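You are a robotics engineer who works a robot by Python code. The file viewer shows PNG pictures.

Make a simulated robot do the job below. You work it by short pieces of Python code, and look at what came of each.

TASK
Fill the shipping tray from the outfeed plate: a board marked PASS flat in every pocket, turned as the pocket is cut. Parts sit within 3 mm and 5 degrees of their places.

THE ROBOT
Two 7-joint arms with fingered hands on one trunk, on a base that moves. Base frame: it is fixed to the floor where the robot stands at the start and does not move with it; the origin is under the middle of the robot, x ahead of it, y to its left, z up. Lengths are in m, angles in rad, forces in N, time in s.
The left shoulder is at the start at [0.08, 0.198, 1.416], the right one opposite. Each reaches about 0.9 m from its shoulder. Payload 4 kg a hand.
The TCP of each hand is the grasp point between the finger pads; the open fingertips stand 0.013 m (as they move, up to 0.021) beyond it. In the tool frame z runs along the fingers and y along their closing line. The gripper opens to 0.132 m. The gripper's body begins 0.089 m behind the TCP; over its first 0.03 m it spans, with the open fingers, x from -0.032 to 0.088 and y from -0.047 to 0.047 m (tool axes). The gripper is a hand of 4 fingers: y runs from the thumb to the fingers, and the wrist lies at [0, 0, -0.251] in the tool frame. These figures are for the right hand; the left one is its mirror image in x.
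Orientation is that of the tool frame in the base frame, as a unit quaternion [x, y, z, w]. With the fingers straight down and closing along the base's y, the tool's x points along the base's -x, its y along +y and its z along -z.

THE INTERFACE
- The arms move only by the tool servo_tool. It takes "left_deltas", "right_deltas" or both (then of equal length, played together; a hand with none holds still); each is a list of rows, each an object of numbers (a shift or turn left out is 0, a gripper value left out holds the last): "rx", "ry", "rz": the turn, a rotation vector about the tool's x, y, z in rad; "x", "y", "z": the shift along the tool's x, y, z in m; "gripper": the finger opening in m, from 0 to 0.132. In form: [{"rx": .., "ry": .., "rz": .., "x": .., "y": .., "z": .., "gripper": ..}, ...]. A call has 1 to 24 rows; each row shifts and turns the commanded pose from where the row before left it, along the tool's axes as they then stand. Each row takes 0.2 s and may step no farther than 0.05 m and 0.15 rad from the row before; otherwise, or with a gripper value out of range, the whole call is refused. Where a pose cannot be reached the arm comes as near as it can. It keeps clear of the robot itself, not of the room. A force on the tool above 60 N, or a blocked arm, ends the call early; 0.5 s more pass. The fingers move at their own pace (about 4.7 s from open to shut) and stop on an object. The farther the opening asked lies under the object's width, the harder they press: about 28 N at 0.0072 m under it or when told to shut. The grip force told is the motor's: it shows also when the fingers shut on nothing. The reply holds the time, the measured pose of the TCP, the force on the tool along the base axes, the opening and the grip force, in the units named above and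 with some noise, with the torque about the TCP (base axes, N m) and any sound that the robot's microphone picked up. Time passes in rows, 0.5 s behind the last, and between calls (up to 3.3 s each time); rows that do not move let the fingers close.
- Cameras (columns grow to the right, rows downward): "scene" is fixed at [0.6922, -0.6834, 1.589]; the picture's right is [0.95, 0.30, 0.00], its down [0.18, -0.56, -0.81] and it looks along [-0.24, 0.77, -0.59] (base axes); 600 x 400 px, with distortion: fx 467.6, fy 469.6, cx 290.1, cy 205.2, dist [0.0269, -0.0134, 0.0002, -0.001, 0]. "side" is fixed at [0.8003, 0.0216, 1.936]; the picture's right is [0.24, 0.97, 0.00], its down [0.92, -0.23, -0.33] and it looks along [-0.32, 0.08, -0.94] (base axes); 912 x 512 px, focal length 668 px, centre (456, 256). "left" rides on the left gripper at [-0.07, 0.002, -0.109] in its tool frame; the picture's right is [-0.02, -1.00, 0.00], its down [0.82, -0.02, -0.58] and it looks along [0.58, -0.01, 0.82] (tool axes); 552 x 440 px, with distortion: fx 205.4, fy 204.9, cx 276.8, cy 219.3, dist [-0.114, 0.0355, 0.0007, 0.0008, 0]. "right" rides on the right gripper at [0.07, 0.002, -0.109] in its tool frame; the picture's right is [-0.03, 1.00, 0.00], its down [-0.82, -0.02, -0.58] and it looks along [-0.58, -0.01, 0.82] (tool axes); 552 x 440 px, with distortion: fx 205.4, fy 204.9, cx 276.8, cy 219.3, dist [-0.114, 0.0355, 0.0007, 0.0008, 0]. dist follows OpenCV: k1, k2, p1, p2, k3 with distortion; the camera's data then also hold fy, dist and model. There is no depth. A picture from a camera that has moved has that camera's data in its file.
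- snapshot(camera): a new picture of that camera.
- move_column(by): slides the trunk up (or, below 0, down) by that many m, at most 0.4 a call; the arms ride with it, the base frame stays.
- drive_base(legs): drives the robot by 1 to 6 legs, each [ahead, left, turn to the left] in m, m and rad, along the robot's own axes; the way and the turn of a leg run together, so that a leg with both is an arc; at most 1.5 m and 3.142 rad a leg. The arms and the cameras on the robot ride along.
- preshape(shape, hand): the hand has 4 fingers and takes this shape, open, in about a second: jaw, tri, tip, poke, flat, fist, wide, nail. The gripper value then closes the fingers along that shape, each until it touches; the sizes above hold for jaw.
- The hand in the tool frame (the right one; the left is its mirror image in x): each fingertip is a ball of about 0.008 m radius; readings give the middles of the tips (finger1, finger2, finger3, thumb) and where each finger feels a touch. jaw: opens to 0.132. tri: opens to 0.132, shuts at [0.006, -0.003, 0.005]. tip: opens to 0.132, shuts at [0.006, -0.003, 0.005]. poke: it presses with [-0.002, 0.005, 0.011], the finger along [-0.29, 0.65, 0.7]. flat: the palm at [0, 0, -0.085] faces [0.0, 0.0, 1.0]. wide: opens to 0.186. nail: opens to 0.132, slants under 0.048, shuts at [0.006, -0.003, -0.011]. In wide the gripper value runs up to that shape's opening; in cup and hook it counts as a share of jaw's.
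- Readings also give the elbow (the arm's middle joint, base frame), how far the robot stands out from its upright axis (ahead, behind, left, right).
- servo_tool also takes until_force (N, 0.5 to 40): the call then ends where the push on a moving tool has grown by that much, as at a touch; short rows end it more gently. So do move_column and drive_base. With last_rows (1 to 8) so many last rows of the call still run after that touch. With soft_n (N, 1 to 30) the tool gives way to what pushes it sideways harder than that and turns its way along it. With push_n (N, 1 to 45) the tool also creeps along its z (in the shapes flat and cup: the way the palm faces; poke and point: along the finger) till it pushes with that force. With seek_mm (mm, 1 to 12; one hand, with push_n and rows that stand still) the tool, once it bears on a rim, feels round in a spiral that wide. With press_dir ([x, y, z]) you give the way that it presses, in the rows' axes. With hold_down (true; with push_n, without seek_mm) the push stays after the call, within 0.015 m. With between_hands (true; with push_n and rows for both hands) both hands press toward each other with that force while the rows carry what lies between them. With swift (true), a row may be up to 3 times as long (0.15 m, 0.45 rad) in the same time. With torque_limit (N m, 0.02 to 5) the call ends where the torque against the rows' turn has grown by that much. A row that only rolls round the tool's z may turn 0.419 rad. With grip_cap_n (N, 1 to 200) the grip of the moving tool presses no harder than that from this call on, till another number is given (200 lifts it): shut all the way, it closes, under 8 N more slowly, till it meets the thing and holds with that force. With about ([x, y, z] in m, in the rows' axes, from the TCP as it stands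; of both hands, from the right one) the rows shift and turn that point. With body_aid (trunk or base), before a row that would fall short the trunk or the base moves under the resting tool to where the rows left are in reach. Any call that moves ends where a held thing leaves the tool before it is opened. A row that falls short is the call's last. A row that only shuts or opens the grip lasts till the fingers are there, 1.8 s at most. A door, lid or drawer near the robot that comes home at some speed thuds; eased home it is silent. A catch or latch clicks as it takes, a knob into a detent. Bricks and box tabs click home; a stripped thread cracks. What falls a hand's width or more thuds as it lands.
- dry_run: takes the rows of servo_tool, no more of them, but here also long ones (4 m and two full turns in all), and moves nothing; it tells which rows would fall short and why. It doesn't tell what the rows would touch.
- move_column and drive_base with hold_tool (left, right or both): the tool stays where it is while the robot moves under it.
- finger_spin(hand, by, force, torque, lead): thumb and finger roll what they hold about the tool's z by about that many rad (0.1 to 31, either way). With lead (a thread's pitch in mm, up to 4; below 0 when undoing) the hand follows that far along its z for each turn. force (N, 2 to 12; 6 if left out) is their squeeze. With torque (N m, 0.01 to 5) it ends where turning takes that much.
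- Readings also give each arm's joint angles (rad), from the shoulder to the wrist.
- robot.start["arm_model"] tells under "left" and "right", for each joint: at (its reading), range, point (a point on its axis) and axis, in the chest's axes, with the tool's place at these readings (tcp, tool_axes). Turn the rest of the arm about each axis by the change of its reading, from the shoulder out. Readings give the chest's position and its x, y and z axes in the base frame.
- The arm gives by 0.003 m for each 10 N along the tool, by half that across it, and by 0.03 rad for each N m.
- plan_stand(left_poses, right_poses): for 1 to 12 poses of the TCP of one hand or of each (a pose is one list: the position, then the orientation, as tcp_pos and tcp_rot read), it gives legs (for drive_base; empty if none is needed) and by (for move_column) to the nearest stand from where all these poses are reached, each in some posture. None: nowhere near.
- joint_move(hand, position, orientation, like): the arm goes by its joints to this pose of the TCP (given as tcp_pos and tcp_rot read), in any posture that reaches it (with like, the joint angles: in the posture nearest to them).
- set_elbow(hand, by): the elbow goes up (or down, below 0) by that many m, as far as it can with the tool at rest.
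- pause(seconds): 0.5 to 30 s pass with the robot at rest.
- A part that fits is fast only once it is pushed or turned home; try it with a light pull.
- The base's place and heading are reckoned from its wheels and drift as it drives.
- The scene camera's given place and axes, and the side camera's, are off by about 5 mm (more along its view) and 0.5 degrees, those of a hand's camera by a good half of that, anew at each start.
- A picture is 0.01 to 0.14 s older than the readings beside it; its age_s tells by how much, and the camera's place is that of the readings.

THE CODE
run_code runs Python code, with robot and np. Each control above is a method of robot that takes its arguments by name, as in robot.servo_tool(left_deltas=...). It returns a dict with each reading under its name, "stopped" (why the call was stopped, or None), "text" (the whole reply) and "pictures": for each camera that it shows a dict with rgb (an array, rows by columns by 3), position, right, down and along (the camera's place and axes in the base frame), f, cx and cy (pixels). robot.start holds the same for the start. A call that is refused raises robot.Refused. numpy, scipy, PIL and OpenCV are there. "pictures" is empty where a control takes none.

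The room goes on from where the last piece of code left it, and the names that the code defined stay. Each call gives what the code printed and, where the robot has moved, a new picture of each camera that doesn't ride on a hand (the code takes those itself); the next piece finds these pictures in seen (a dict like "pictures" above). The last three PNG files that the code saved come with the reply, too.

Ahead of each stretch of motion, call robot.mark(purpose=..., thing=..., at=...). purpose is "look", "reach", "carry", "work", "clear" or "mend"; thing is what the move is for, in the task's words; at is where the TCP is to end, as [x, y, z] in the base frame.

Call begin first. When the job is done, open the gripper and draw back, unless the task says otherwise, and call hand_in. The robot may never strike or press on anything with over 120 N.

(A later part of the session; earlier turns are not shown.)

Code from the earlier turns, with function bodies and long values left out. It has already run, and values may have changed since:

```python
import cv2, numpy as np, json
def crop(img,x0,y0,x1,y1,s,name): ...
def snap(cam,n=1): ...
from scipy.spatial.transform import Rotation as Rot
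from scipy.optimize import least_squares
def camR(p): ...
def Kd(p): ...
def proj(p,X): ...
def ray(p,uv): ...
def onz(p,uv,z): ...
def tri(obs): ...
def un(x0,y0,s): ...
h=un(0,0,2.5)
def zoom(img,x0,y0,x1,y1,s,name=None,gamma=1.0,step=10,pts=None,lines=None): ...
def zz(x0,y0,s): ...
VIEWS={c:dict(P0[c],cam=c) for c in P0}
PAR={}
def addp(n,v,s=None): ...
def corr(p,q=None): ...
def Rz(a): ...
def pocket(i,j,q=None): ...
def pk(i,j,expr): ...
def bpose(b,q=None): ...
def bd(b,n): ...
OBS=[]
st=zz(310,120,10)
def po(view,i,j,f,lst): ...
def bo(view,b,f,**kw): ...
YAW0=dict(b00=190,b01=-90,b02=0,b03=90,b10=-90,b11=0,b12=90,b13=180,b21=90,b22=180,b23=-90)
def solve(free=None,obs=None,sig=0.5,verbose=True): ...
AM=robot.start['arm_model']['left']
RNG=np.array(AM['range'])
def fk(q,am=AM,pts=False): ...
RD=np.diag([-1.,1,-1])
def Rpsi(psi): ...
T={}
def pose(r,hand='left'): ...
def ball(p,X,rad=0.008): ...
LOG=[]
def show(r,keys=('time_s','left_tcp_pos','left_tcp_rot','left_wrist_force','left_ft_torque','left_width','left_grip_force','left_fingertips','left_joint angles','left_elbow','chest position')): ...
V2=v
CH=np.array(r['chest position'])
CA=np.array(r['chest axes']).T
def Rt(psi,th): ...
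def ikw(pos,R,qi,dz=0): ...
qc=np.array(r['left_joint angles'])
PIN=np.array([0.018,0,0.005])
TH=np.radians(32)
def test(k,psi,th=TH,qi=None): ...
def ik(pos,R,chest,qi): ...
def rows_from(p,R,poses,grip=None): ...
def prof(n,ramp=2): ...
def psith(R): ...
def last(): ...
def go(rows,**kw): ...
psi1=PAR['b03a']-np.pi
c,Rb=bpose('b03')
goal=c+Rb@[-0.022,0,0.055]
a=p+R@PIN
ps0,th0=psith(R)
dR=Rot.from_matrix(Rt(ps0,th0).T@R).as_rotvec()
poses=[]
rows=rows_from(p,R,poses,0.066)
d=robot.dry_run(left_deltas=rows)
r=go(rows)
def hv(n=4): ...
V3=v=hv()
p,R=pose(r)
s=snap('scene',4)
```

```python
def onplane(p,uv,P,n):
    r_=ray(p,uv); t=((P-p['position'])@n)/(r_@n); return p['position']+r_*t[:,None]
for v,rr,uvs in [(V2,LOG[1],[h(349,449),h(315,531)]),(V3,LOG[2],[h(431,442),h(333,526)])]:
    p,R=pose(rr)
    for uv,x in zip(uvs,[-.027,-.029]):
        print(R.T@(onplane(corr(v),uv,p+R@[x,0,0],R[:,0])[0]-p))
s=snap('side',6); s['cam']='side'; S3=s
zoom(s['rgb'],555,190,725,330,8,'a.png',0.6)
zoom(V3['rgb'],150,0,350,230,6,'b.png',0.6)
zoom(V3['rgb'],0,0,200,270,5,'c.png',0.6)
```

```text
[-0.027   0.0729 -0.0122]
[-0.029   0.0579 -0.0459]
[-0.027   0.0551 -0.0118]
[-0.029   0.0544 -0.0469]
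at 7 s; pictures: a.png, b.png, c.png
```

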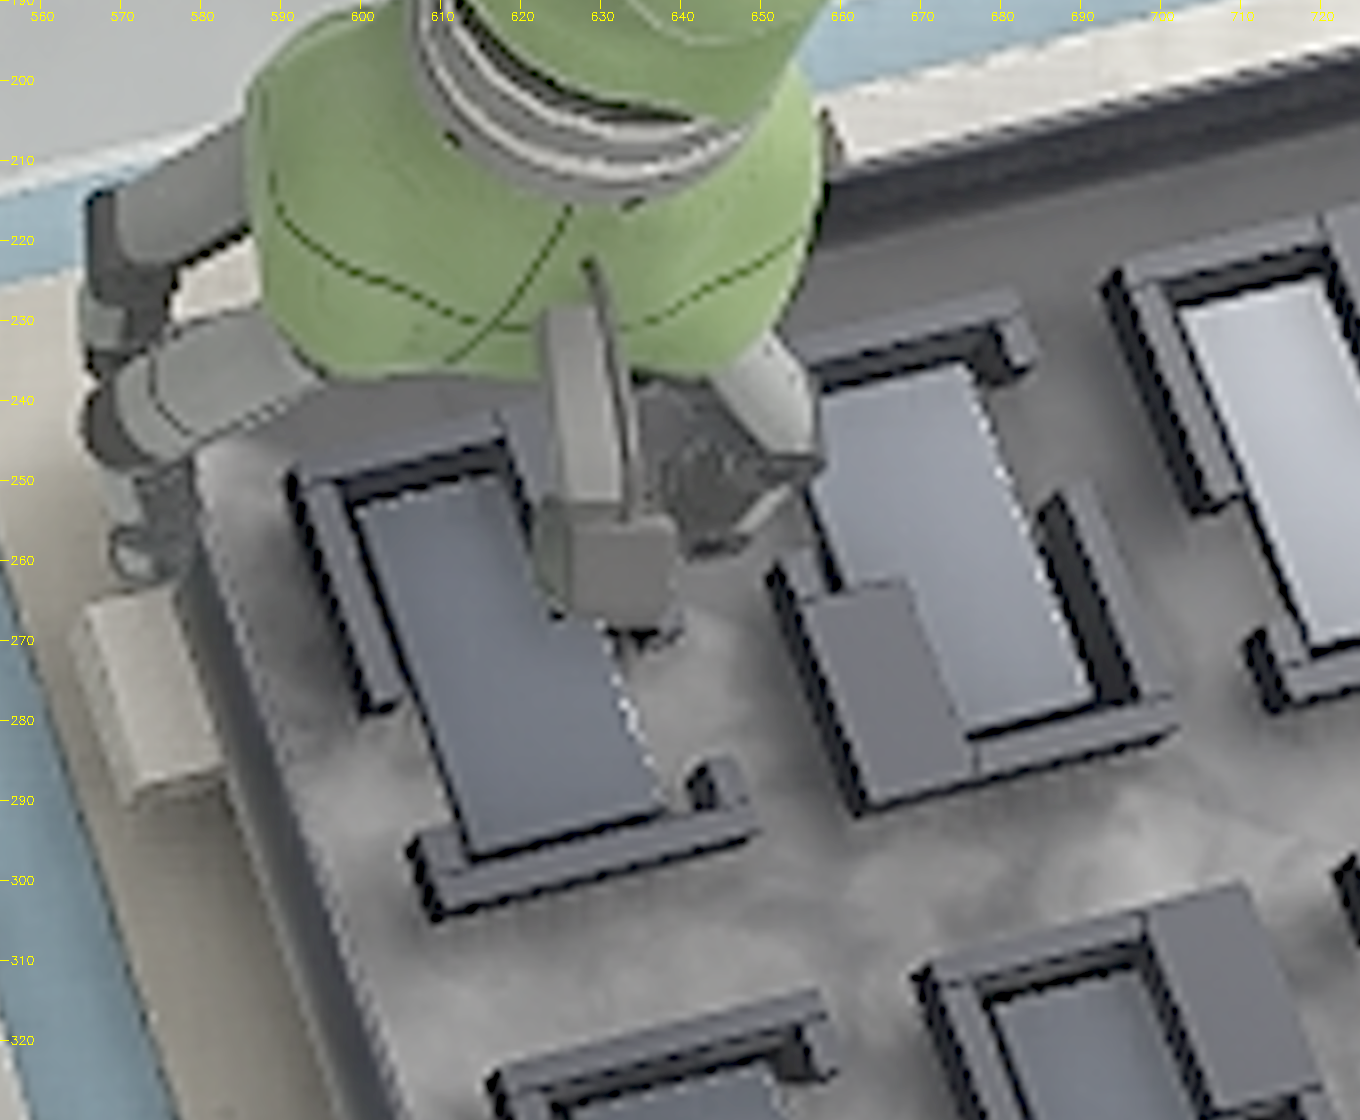

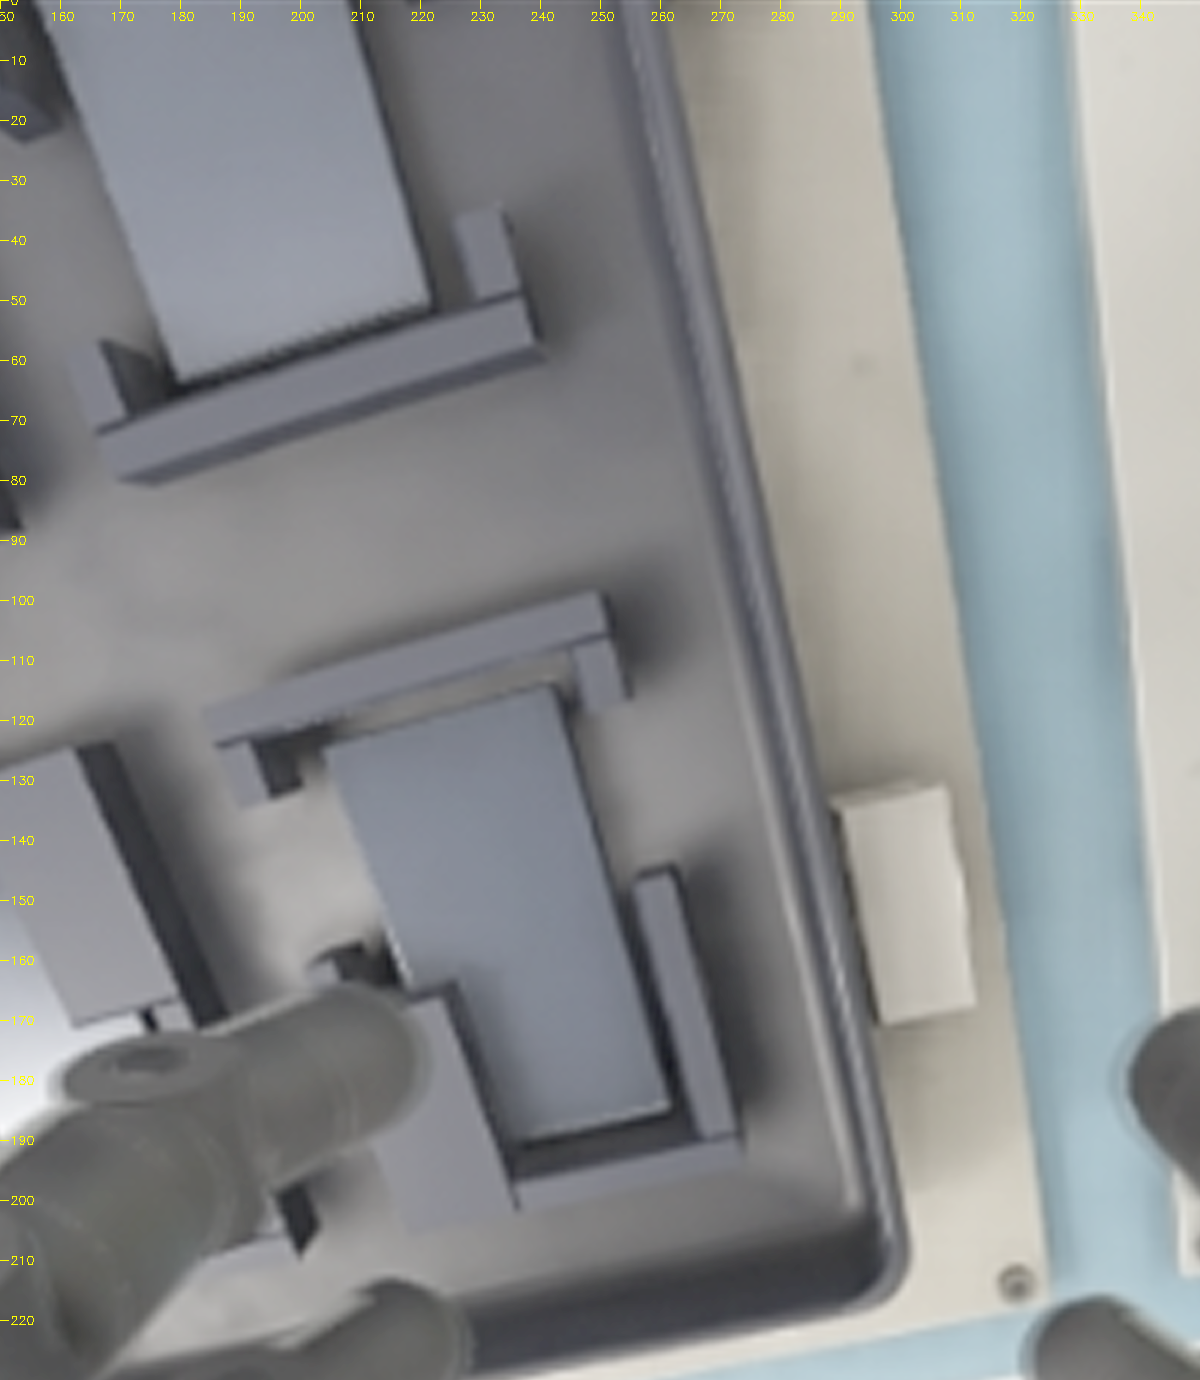

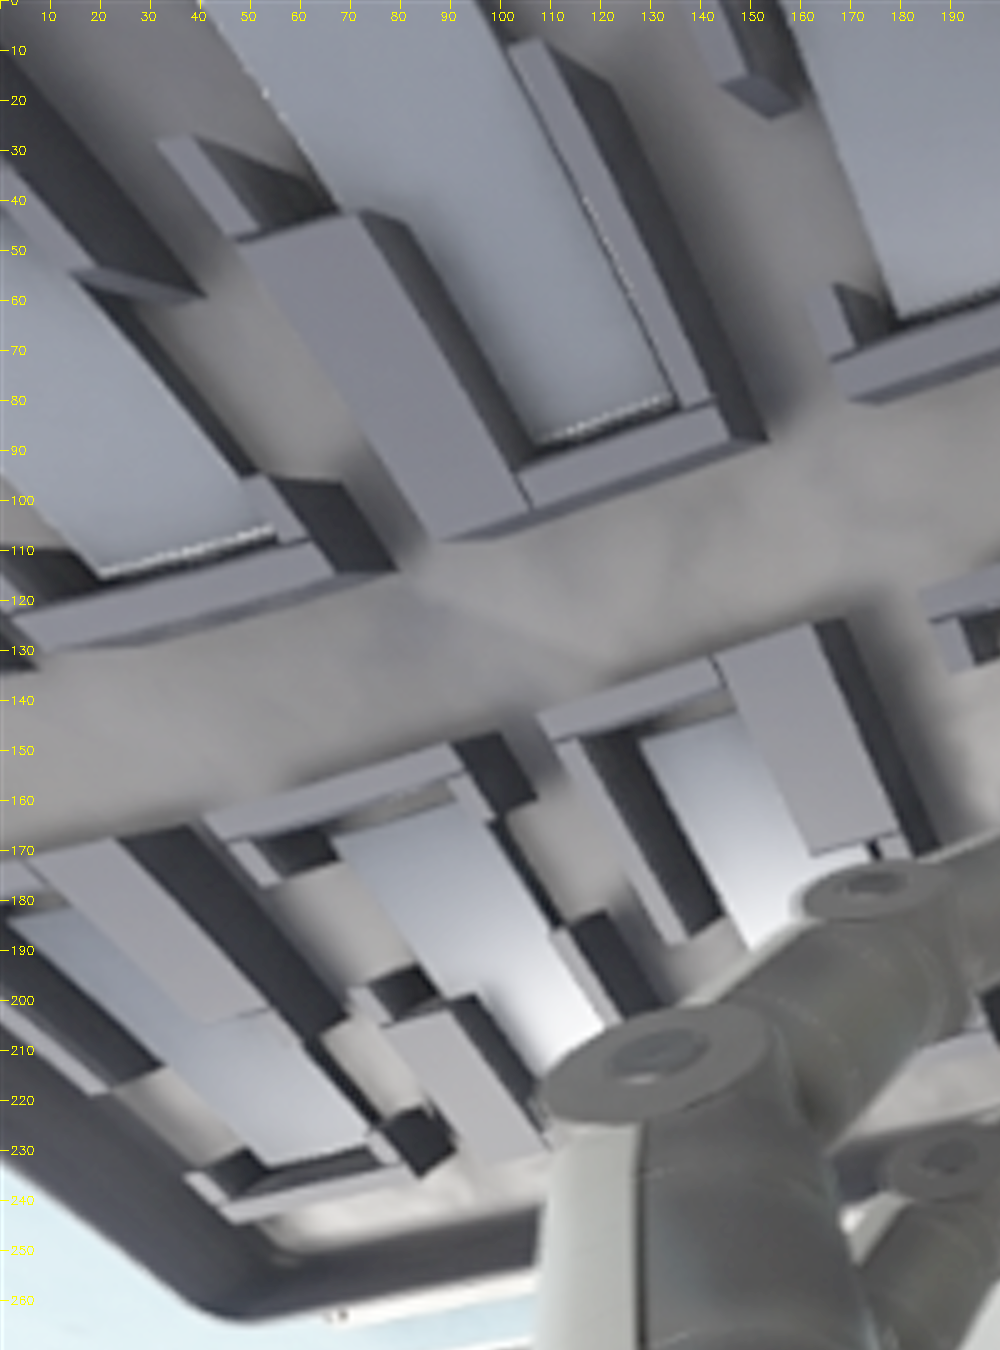

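```python
def addview(name,v,sp=0.0005,sr=0.0012):
    v['id']=name; VIEWS[name]=v
    for i in range(3): addp(f'{name}_t{i}',0,sp); addp(f'{name}_r{i}',0,sr)
def idv(key,name,sp,sr):
    VIEWS[key]['id']=name
    for i in range(3): addp(f'{name}_t{i}',0,sp); addp(f'{name}_r{i}',0,sr)
idv('left','V0',.002,.003); idv('right','R0',.002,.003)
addview('V3',V3)
f1=zz(150,0,6); f2=zz(0,0,5); f3=zz(555,190,8)
po('V3',0,0,f1,[('-U,-V,zw',200,708),('-U,V,zw',599,590),('-Ui,Vi,zw',569,648),('-Ui,-Vi,zw',249,738),('s0,-Vi,zw',272,799),('s0,-Vi,zf',304,788),('s1,Vi,zw',636,877),('s1,V,zw',673,869),('Ui,Vi,zw',703,1141),('pun,pvn,zw',443,993),('U,pvn,zw',519,1211),('-PU,-PV,zp',324,750),('-PU,PV,zp',551,684),('PU,PV,zp',668,1108)])
po('V3',1,0,f1,[('-U,-V,zw',534,341),('-U,V,zw',116,480),('-U,V,zf',152,488),('-U,-V,zf',547,357),('-Ui,-Vi,zw',479,306),('s0,Vi,zw',100,338),('s0,-V,zw',501,202),('-PU,PV,zp',178,383),('-PU,-PV,zp',433,302)])
po('V3',1,1,f2,[('pun,pvn,zw',356,209),('pun,pvn,zp',408,222),('U,V,zw',731,438),('U,V,zf',772,442),('s1,V,zw',540,33),('s1,V,zf',610,80),('U,pvn,zw',532,510),('s1,-Vi,zw',192,134),('pun,-V,zw',236,243),('PU,PV,zp',673,399)])
po('V3',1,2,f2,[('s0,-V,zw',268,475),('s0,-V,zf',343,483),('-U,-V,zw',333,574),('-U,-V,zf',399,571),('-PU,PV,zp',100,578),('s1,-V,zf',208,296)])
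po('V3',0,1,f2,[('U,-V,zw',810,621),('U,-V,zf',843,618),('Ui,Vi,zw',577,737),('PU,PV,zp',640,740),('s1,Vi,zw',688,941),('s1,Vi,zf',726,917),('pun,pvn,zw',811,856)])
po('V3',0,2,f2,[('-U,V,zw',447,741),('-U,V,zf',498,731),('-PU,-PV,zp',333,836),('s0,V,zw',488,817),('s0,V,zf',537,800),('pun,pvn,zw',444,1008),('s0,-Vi,zw',284,879),('s0,-Vi,zf',341,860)])
po('V3',0,3,f2,[('U,-V,zw',116,838),('U,-V,zf',189,823),('-U,V,zw',233,1223),('s1,Vi,zw',110,1090),('s1,Vi,zf',167,1067),('-PU,PV,zp',269,1166)])
po('side',0,0,f3,[('U,V,zw',296,464),('PU,PV,zp',355,510)])
po('side',0,1,f3,[('pun,pvn,zw',908,579),('-U,V,zw',1012,285),('-PU,PV,zp',965,361)])
OBS.append(('V3',(lambda q:np.array([q['t1x'],q['t1y'],q['zs']])),f1(1017,1282),'t1'))
bo('V3','b03',h,A=(1082,433),B=(1084,319),C=(979,343),cap=(1040,418))
bo('V3','b02',h,A=(1178,438),C=(1337,304),cap=(1213,397),lab=(1292,258))
bo('V3','b13',h,C=(950,147),E=(1000,240),lab=(1062,198))
OBS[:]=[o for o in OBS if not(o[0]=='left' and o[3]=='p01 s1,Vi,zf')]
sd=solve()
def rep(sd,pre): print('; '.join(f'{n} {PAR[n]:.4f}±{sd[n]:.4f}' for n in sd if any(n.startswith(x) for x in pre)))
GEO=['left','tx','ty','pd','U','V','pun','pvn','s0','s1','z','P','L','W','un','vn','l','c']
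rep(sd,GEO+['b03'])
# rim: inner top edge of the -y wall seen from three places
for z in [.89,.895,.90,.905]:
    print(z,onz(corr(V3),[f1(775,690),f1(790,690),f1(803,690)],z)[:,1],onz(corr(VIEWS['side']),[f3(305,850)],z)[:,1],onz(corr(VIEWS['scene']),[st(600,742)],z)[:,1])
```

```text
side rms 0.28 []
scene rms 0.36 [('b00 C', array([-0.4, -1.4]))]
right rms 0.3 []
left rms 0.57 [('p00 -PU,-PV,zp', array([-1.8, -0.4])), ('p02 pun,pvn,zw', array([1.7, 0.2])), ('p02 -PU,-PV,zp', array([-2. , -0.5])), ('p10 -PU,-PV,zp', array([ 1.3, -0. ])), ('p11 U,-V,zw', array([-2.1,  0.4]))]
V3 rms 0.51 [('p00 -PU,-PV,zp', array([-1.4, -0.2])), ('p10 -PU,-PV,zp', array([ 1. , -1.3])), ('p11 pun,pvn,zp', array([-0. ,  1.5])), ('p02 -PU,-PV,zp', array([-1.7,  0.7])), ('p02 s0,V,zw', array([ 1.3, -0.2])), ('b03 A', array([-2.5, -1.1]))]
left_t0 0.0006±0.0018; left_r0 -0.0018±0.0018; left_t1 -0.0003±0.0017; left_r1 -0.0073±0.0020; left_t2 0.0007±0.0022; left_r2 0.0026±0.0024; tx 0.6037±0.0021; ty 0.5134±0.0025; tyaw 0.0019±0.0026; pdx 0.1344±0.0006; pdy 0.0925±0.0004; U 0.0502±0.0002; V 0.0341±0.0002; Ui 0.0435±0.0003; Vi 0.0281±0.0002; pun 0.0056±0.0001; pvn -0.0111±0.0002; s0 -0.0333±0.0002; s1 -0.0053±0.0001; zw 0.8833±0.0024; zp 0.8742±0.0025; zf 0.8690±0.0025; PU 0.0388±0.0002; PV 0.0211±0.0002; zs 0.8543±0.0025; L 0.0419±0.0002; W 0.0260±0.0001; un 0.0043±0.0002; vn -0.0091±0.0003; cu -0.0230±0.0002; cv 0.0153±0.0002; ch 0.0028±0.0003; lu 0.0324±0.0002; lv 0.0086±0.0003; lh 0.0114±0.0003; zb 0.8697±0.0024; s1x 0.4318±0.0019; s1y -0.2015±0.0020; b03x 0.4935±0.0018; b03y 0.1960±0.0017; b03a 1.6236±0.0073; V0_t0 -0.0033±0.0008; V0_r0 0.0010±0.0023; V0_t1 0.0005±0.0008; V0_r1 -0.0007±0.0014; V0_t2 0.0009±0.0006; V0_r2 -0.0040±0.0015; V3_t0 0.0002±0.0005; V3_r0 -0.0003±0.0011; V3_t1 -0.0000±0.0005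; V3_r1 -0.0004±0.0011; V3_t2 -0.0000±0.0005; V3_r2 0.0008±0.0012
0.89 [0.3168 0.3145 0.3126] [0.3149] [0.3194]
0.895 [0.3168 0.3145 0.3126] [0.3135] [0.3122]
0.9 [0.3167 0.3146 0.3127] [0.3121] [0.305]
0.905 [0.3167 0.3146 0.3128] [0.3107] [0.2978]
at 7 s; pictures: none, as the robot has not moved
```

```python
TH=np.radians(28)
def jac(q):
    R=np.eye(3);t=np.zeros(3);P=[];A=[]
    for i in range(7):
        a=np.array(AM['axis'][i]);a/=np.linalg.norm(a);p=np.array(AM['point'][i])
        P.append(R@p+t);A.append(R@a)
        Ri=cv2.Rodrigues(a*(q[i]-AM['at'][i]))[0]; t=t+R@(p-Ri@p);R=R@Ri
    x=R@np.array(AM['tcp'])+t; P=np.array(P);A=np.array(A)
    return x,R@np.array(AM['tool_axes']).T,np.r_[np.cross(A,x-P).T,A.T],P
def track(q,pos,R,dz=0):
    q=q.copy(); pc=CA.T@(pos-CH-[0,0,dz]); Rc=CA.T@R; W=np.diag([5,5,5,1,1,1.])
    for it in range(60):
        x,Rq,J,P=jac(q); e=W@np.r_[pc-x,Rot.from_matrix(Rc@Rq.T).as_rotvec()]
        if np.linalg.norm(e)<1e-4: break
        J=W@J; fr=np.ones(7,bool)
        for _ in range(3):
            Jf=J*fr; dq=Jf.T@np.linalg.solve(Jf@Jf.T+1e-3*np.eye(6),e)
            bad=((q>=RNG[:,1]-.021)&(dq>0))|((q<=RNG[:,0]+.021)&(dq<0))
            if not bad.any(): break
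            fr&=~bad
        q=np.clip(q+dq*min(1,.1/max(1e-9,np.abs(dq).max())),RNG[:,0]+.02,RNG[:,1]-.02)
    return q,np.linalg.norm(e),P
def sim(poses,q=None,every=3,dz=0):
    q=np.array(last()['left_joint angles']) if q is None else q
    for k,(p,R) in enumerate(poses):
        q,e,P=track(q,p,R,dz)
        if (every and k%every==0) or k==len(poses)-1 or e>.003: print(k,q.round(2),'err %.3f back %.3f w %.3f elbz %.3f'%(e,min(P[2,0],P[3,0]),np.linalg.norm(P[5]-P[1]),P[3,2]+CH[2]+dz))
    return q
from scipy.interpolate import PchipInterpolator
PSI=[0.]
def state(r=None):
    p,R=pose(r or last()); ps,th=psith(R); ps+=2*np.pi*np.round((PSI[0]-ps)/(2*np.pi))
    return np.r_[p+R@PIN,ps,th],Rot.from_matrix(Rt(ps,th).T@R).as_rotvec()
def path(wps,s0=None,vmax=0.035,wmax=0.125,ramp=2):
    # waypoints: pinch point x,y,z, psi, lean
    if s0 is None: s0,dR=state()
    else: dR=np.zeros(3)
    W=np.array([s0]+[np.array(w,float) for w in wps])
    cost=lambda D:np.maximum(np.linalg.norm(D[:,:3],axis=1)/vmax,np.linalg.norm(D[:,3:],axis=1)/wmax)
    t=np.r_[0,np.cumsum(cost(np.diff(W,axis=0))+1e-6)]; f=PchipInterpolator(t,W)
    tt=np.linspace(0,t[-1],400); L=np.r_[0,np.cumsum(cost(np.diff(f(tt),axis=0)))]
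    n=int(np.ceil(L[-1]+0.8*ramp)); out=[]
    for s in prof(n,ramp):
        w=f(np.interp(s*L[-1],L,tt)); R=Rt(w[3],w[4])@Rot.from_rotvec(dR*(1-s)).as_matrix(); out.append((w[:3]-R@PIN,R))
    return out
UG=dict(A=-0.0215,B=-0.017)
def bw(b,cfg,psi_deg,up=0):
    c,Rb=bpose(b); a=PAR[b+'a']+(np.pi if cfg=='A' else 0); a+=2*np.pi*np.round((np.radians(psi_deg)-a)/(2*np.pi))
    return np.r_[c+Rb@[UG[cfg],0,0]+[0,0,up],a,TH+PAR.get(b+'p',0)*(1 if cfg=='A' else -1)]
def pw(i,j,cfg,psi_deg,up=0):
    c,a=pocket(i,j); x=c+Rz(a)@[UG[cfg],0,PAR['zp']+.0016+up]; a+=(np.pi if cfg=='A' else 0); a+=2*np.pi*np.round((np.radians(psi_deg)-a)/(2*np.pi))
    assert abs(a-np.radians(psi_deg))<.1
    return np.r_[x,a,TH]
SEQ=[('b12','A',-94,(1,3),0),('b21','A',-84,(0,1),-180),('b03','B',-267,(0,0),-180),('b13','B',-175,(0,2),-180),('b22','B',-178,(1,2),0),('b01','B',-88,(0,3),0),('b10','B',-86,(1,0),0),('b00','A',-8,(1,1),0)]
q=np.array(last()['left_joint angles']); s,_=state()
for b,cfg,p1,(i,j),p2 in SEQ:
    print(b,i,j)
    for w in [bw(b,cfg,p1,.05),bw(b,cfg,p1),bw(b,cfg,p1,.05),pw(i,j,cfg,p2,.05),pw(i,j,cfg,p2),pw(i,j,cfg,p2,.05)]:
        q=sim(path([w],s),q,0); s=w
```

```text
b12 1 3
13 [-0.08 -0.13  0.35  1.66  1.24 -2.16  1.11] err 0.000 back 0.056 w 0.440 elbz 1.095
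3 [-0.08 -0.09  0.24  1.59  1.12 -1.97  0.93] err 0.000 back 0.062 w 0.472 elbz 1.089
3 [-0.08 -0.12  0.35  1.66  1.24 -2.16  1.11] err 0.000 back 0.057 w 0.440 elbz 1.094
18 [ 1.1   0.4   0.18  1.17  0.9  -1.73  1.23] err 0.000 back 0.106 w 0.556 elbz 1.141
3 [ 1.1   0.44  0.09  1.07  0.84 -1.54  1.09] err 0.000 back 0.109 w 0.581 elbz 1.138
3 [ 1.1   0.4   0.18  1.17  0.9  -1.73  1.23] err 0.000 back 0.107 w 0.556 elbz 1.141
b21 0 1
21 [-0.24  0.37  0.19  1.2   0.96 -1.78  1.14] err 0.000 back 0.135 w 0.552 elbz 1.136
3 [-0.24  0.41  0.09  1.09  0.89 -1.6   1.  ] err 0.000 back 0.142 w 0.577 elbz 1.133
3 [-0.24  0.37  0.18  1.2   0.96 -1.78  1.14] err 0.000 back 0.136 w 0.552 elbz 1.136
17 [ 0.74 -0.36  1.22  0.78  1.01 -2.84 -0.88] err 0.000 back 0.033 w 0.473 elbz 1.177
3 [ 0.74 -0.24  0.9   0.92  0.86 -2.67 -1.02] err 0.000 back 0.047 w 0.502 elbz 1.144
3 [ 0.74 -0.36  1.22  0.78  1.01 -2.84 -0.88] err 0.000 back 0.033 w 0.473 elbz 1.176
b03 0 0
13 [-0.5  -0.68  1.06  1.34  0.85 -2.8  -1.25] err 0.000 back -0.015 w 0.398 elbz 1.144
3 [-0.5  -0.53  0.78  1.39  0.68 -2.59 -1.4 ] err 0.000 back 0.002 w 0.432 elbz 1.118
3 [-0.5  -0.67  1.05  1.35  0.87 -2.82 -1.24] err 0.000 back -0.014 w 0.398 elbz 1.142
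13 [ 0.48 -0.4   1.37  0.6   1.09 -2.79 -0.64] err 0.000 back 0.019 w 0.473 elbz 1.197
3 [ 0.48 -0.3   1.08  0.73  0.96 -2.64 -0.76] err 0.000 back 0.034 w 0.502 elbz 1.163
3 [ 0.48 -0.4   1.36  0.61  1.1  -2.8  -0.63] err 0.000 back 0.019 w 0.473 elbz 1.196
b13 0 2
7 [ 0.06 -0.09  1.25  0.33  1.17 -2.57 -0.26] err 0.000 back 0.061 w 0.524 elbz 1.216
3 [ 0.06 -0.01  1.    0.43  1.05 -2.42 -0.39] err 0.000 back 0.075 w 0.551 elbz 1.187
3 [ 0.06 -0.09  1.25  0.34  1.17 -2.58 -0.26] err 0.000 back 0.061 w 0.524 elbz 1.215
12 [ 0.87  0.12  0.77  0.76  0.88 -2.76 -1.1 ] err 0.000 back 0.090 w 0.544 elbz 1.172
3 [ 0.87  0.23  0.49  0.84  0.7  -2.53 -1.26] err 0.000 back 0.102 w 0.570 elbz 1.151
3 [ 0.87  0.13  0.75  0.78  0.89 -2.78 -1.09] err 0.000 back 0.091 w 0.544 elbz 1.171
b22 1 2
15 [-0.17  0.13  0.86  0.68  0.85 -2.24 -0.33] err 0.000 back 0.098 w 0.542 elbz 1.189
3 [-0.17  0.19  0.69  0.67  0.75 -2.06 -0.45] err 0.000 back 0.108 w 0.565 elbz 1.174
3 [-0.17  0.13  0.86  0.68  0.86 -2.24 -0.33] err 0.000 back 0.099 w 0.542 elbz 1.188
26 [ 1.03 -0.35  1.2   0.8   0.82 -1.56  1.19] err 0.000 back 0.047 w 0.474 elbz 1.175
3 [ 1.03 -0.29  1.06  0.75  0.78 -1.42  1.09] err 0.000 back 0.053 w 0.503 elbz 1.161
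3 [ 1.03 -0.35  1.2   0.8   0.82 -1.56  1.19] err 0.000 back 0.047 w 0.474 elbz 1.175
b01 0 3
18 [-0.48 -0.88  1.3   1.2   0.83 -1.56  1.16] err 0.000 back -0.037 w 0.384 elbz 1.171
3 [-0.48 -0.79  1.18  1.13  0.79 -1.42  1.06] err 0.000 back -0.029 w 0.420 elbz 1.157
3 [-0.48 -0.88  1.3   1.2   0.83 -1.56  1.16] err 0.000 back -0.037 w 0.384 elbz 1.171
20 [ 1.44 -0.25  1.    0.96  1.04 -1.85  0.96] err 0.000 back 0.072 w 0.480 elbz 1.155
3 [ 1.44 -0.19  0.86  0.91  0.98 -1.7   0.84] err 0.000 back 0.073 w 0.509 elbz 1.143
3 [ 1.44 -0.25  0.99  0.96  1.04 -1.85  0.96] err 0.000 back 0.072 w 0.480 elbz 1.155
b10 1 0
24 [-0.54 -0.09  0.91  0.85  0.8  -1.56  1.26] err 0.000 back 0.065 w 0.512 elbz 1.161
3 [-0.54 -0.03  0.78  0.79  0.75 -1.41  1.15] err 0.000 back 0.073 w 0.540 elbz 1.151
3 [-0.54 -0.09  0.91  0.85  0.8  -1.56  1.26] err 0.000 back 0.065 w 0.512 elbz 1.161
16 [ 0.58 -0.72  1.12  1.32  0.61 -1.5   1.64] err 0.000 back -0.016 w 0.390 elbz 1.150
3 [ 0.58 -0.66  1.01  1.25  0.56 -1.35  1.55] err 0.000 back -0.009 w 0.425 elbz 1.138
3 [ 0.58 -0.72  1.12  1.33  0.61 -1.5   1.64] err 0.000 back -0.016 w 0.390 elbz 1.150
b00 1 1
13 [-0.83 -0.71  1.64  0.57  0.02 -1.43  2.98] err 0.038 back 0.003 w 0.434 elbz 1.218
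14 [-0.87 -0.6   1.64  0.43  0.03 -1.41  2.98] err 0.074 back 0.016 w 0.450 elbz 1.224
15 [-0.9  -0.47  1.64  0.27  0.02 -1.37  2.98] err 0.106 back 0.030 w 0.468 elbz 1.235
16 [-0.93 -0.34  1.64  0.09  0.01 -1.32  2.98] err 0.128 back 0.044 w 0.484 elbz 1.249
17 [-0.94 -0.27  1.61  0.05  0.01 -1.31  2.98] err 0.139 back 0.050 w 0.492 elbz 1.251
0 [-0.94 -0.26  1.58  0.05  0.01 -1.3   2.98] err 0.139 back 0.051 w 0.496 elbz 1.248
1 [-0.94 -0.24  1.52  0.05 -0.01 -1.26  2.98] err 0.139 back 0.054 w 0.506 elbz 1.241
2 [-0.94 -0.21  1.46  0.05 -0.02 -1.22  2.98] err 0.140 back 0.057 w 0.515 elbz 1.234
3 [-0.94 -0.19  1.43  0.05 -0.03 -1.21  2.98] err 0.140 back 0.058 w 0.520 elbz 1.231
0 [-0.94 -0.21  1.46  0.05 -0.02 -1.22  2.98] err 0.140 back 0.057 w 0.515 elbz 1.234
1 [-0.94 -0.24  1.52  0.05 -0.01 -1.26  2.98] err 0.139 back 0.054 w 0.506 elbz 1.241
2 [-0.94 -0.26  1.58  0.05  0.01 -1.3   2.98] err 0.139 back 0.051 w 0.496 elbz 1.248
3 [-0.94 -0.27  1.61  0.05  0.01 -1.31  2.98] err 0.139 back 0.050 w 0.492 elbz 1.251
0 [-0.93 -0.31  1.64  0.05  0.01 -1.32  2.98] err 0.128 back 0.047 w 0.487 elbz 1.252
1 [-0.9  -0.47  1.64  0.27  0.02 -1.37  2.98] err 0.101 back 0.030 w 0.468 elbz 1.234
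2 [-0.86 -0.61  1.64  0.44  0.02 -1.41  2.98] err 0.065 back 0.015 w 0.449 elbz 1.224
3 [-0.82 -0.72  1.64  0.57  0.01 -1.43  2.98] err 0.025 back 0.001 w 0.433 elbz 1.217
19 [ 0.78 -0.53  1.38  0.75  0.67 -1.41  1.37] err 0.000 back 0.016 w 0.450 elbz 1.188
3 [ 0.78 -0.46  1.24  0.7   0.64 -1.27  1.28] err 0.000 back 0.024 w 0.480 elbz 1.173
3 [ 0.78 -0.53  1.38  0.75  0.67 -1.41  1.37] err 0.000 back 0.016 w 0.450 elbz 1.188
at 7 s; pictures: none, as the robot has not moved
```

```python
def run(poses,grip=None,check=True,**kw):
    p,R=pose(last()); rows=rows_from(p,R,poses,grip)
    for a in range(0,len(rows),24):
        part=rows[a:a+24]
        if check:
            d=robot.dry_run(left_deltas=part)
            if not d['text'].startswith('every row'): print(d['text']); return None
        r=go(part,**kw)
        for pp,RR in poses[a:a+24]:
            ps=psith(RR)[0]; PSI[0]=ps+2*np.pi*np.round((PSI[0]-ps)/(2*np.pi))
        if r['stopped']: break
    p,R=pose(r); print('miss mm',((p-poses[-1][0])*1000).round(1),'rot',Rot.from_matrix(R@poses[-1][1].T).as_rotvec().round(3)); show(r)
    return r
def mark(purpose,thing,w):
    robot.mark(purpose=purpose,thing=thing,at=[round(float(x),4) for x in w[:3]-Rt(w[3],w[4])@PIN])
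mark('reach','board marked PASS (middle row, third)',bw('b12','A',-94))
ps=path([[.575,.24,.965,-.65,.19],bw('b12','A',-94,.04)]); sim(ps)
r=run(ps,0.066)
V4=v=hv(); p,R=pose(r); print(R.T@(v['position']-p),R.T@camR(v))
OUT=['A','B','C','D','E','F','A']
def bline(v,b): return proj(corr(v),np.concatenate([np.linspace(bd(b,m)(PAR),bd(b,n)(PAR),6) for m,n in zip(OUT[:-1],OUT[1:])]))
zoom(v['rgb'],0,0,552,440,2.5,'a.png',0.8,step=50,lines=[ball(corr(v),p+R@np.array(t)) for t in r['left_fingertips']]+[bline(v,b) for b in YAW0])
```

```text
0 [ 0.45 -0.68  0.79  1.95  1.12 -2.61  2.15] err 0.000 back -0.018 w 0.298 elbz 1.123
3 [ 0.21 -0.49  0.68  1.88  1.07 -2.48  2.01] err 0.000 back -0.001 w 0.334 elbz 1.110
6 [ 0.06 -0.39  0.54  1.87  1.04 -2.31  1.72] err 0.000 back 0.014 w 0.358 elbz 1.101
9 [-0.03 -0.27  0.44  1.8   1.09 -2.18  1.41] err 0.000 back 0.032 w 0.394 elbz 1.095
12 [-0.07 -0.15  0.36  1.66  1.19 -2.12  1.11] err 0.000 back 0.053 w 0.439 elbz 1.094
13 [-0.08 -0.13  0.34  1.64  1.21 -2.12  1.07] err 0.000 back 0.056 w 0.446 elbz 1.094
miss mm [-1.9  1.9  1.4] rot [ 0.001 -0.006 -0.002]
stopped None | time_s: 10.7 | tcp_pos: [0.6026, 0.0506, 0.924] | tcp_rot: [0.709, 0.663, -0.174, 0.167] | wrist_force: [0.5, -0.5, -0.4] | ft_torque: [0.0, 0.0, 0.01] | width: 0.0655 | grip_force: 0.1 | fingertips: [[-0.0175, 0.0409, 0.0049], [0.0186, 0.0411, 0.0055], [0.0171, -0.0395, 0.0041], [-0.0183, -0.0406, 0.0065]] | joint angles: [-0.079, -0.225, 0.501, 1.58, 1.201, -2.112, 1.058] | elbow: [0.3159, 0.2567, 1.0967] | chest position: [0.1568, 0.0938, 1.4113]
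[-0.0688  0.0026 -0.1081] [[-0.0263  0.8159  0.5776]
 [-0.9997 -0.0225 -0.0138]
 [ 0.0017 -0.5778  0.8162]]
at 11 s; pictures: scene, side, a.png
```

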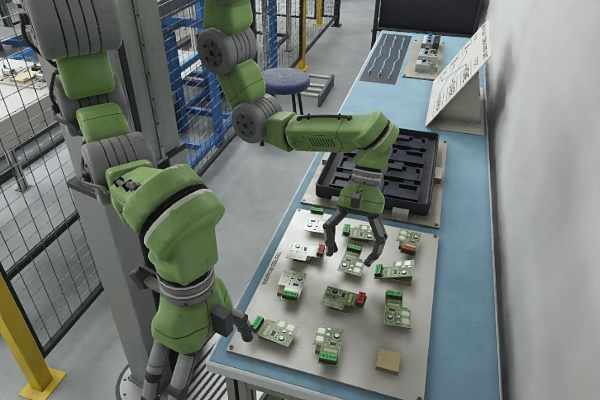

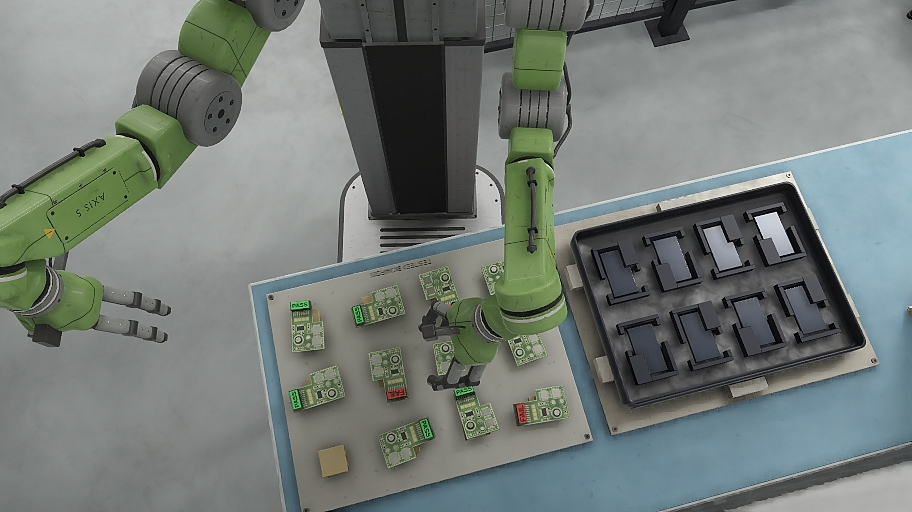

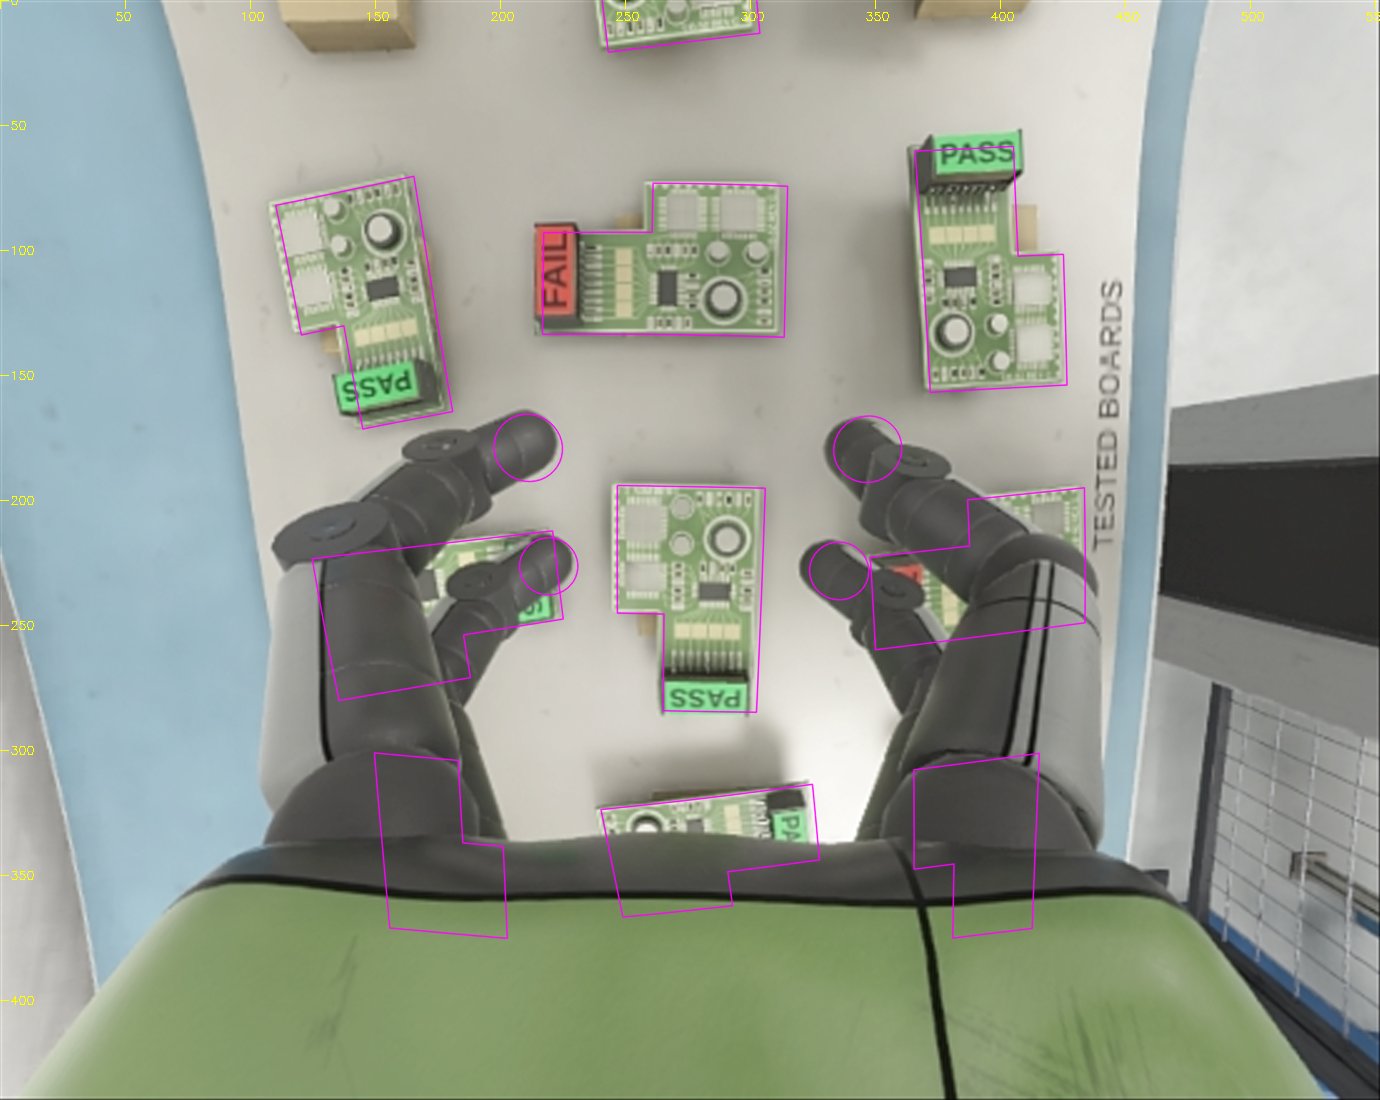

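```python
zoom(V4['rgb'],180,155,380,295,7,'a.png',0.8)
zoom(V4['rgb'],95,40,445,180,4,'b.png',1)
s=snap('scene',6); s['cam']='scene'; SC4=s
zoom(s['rgb'],310,215,420,290,12,'c.png',0.7,lines=[ball(corr(s),p+R@np.array(t)) for t in r['left_fingertips']])
```

```text
at 11 s; pictures: a.png, b.png, c.png
```

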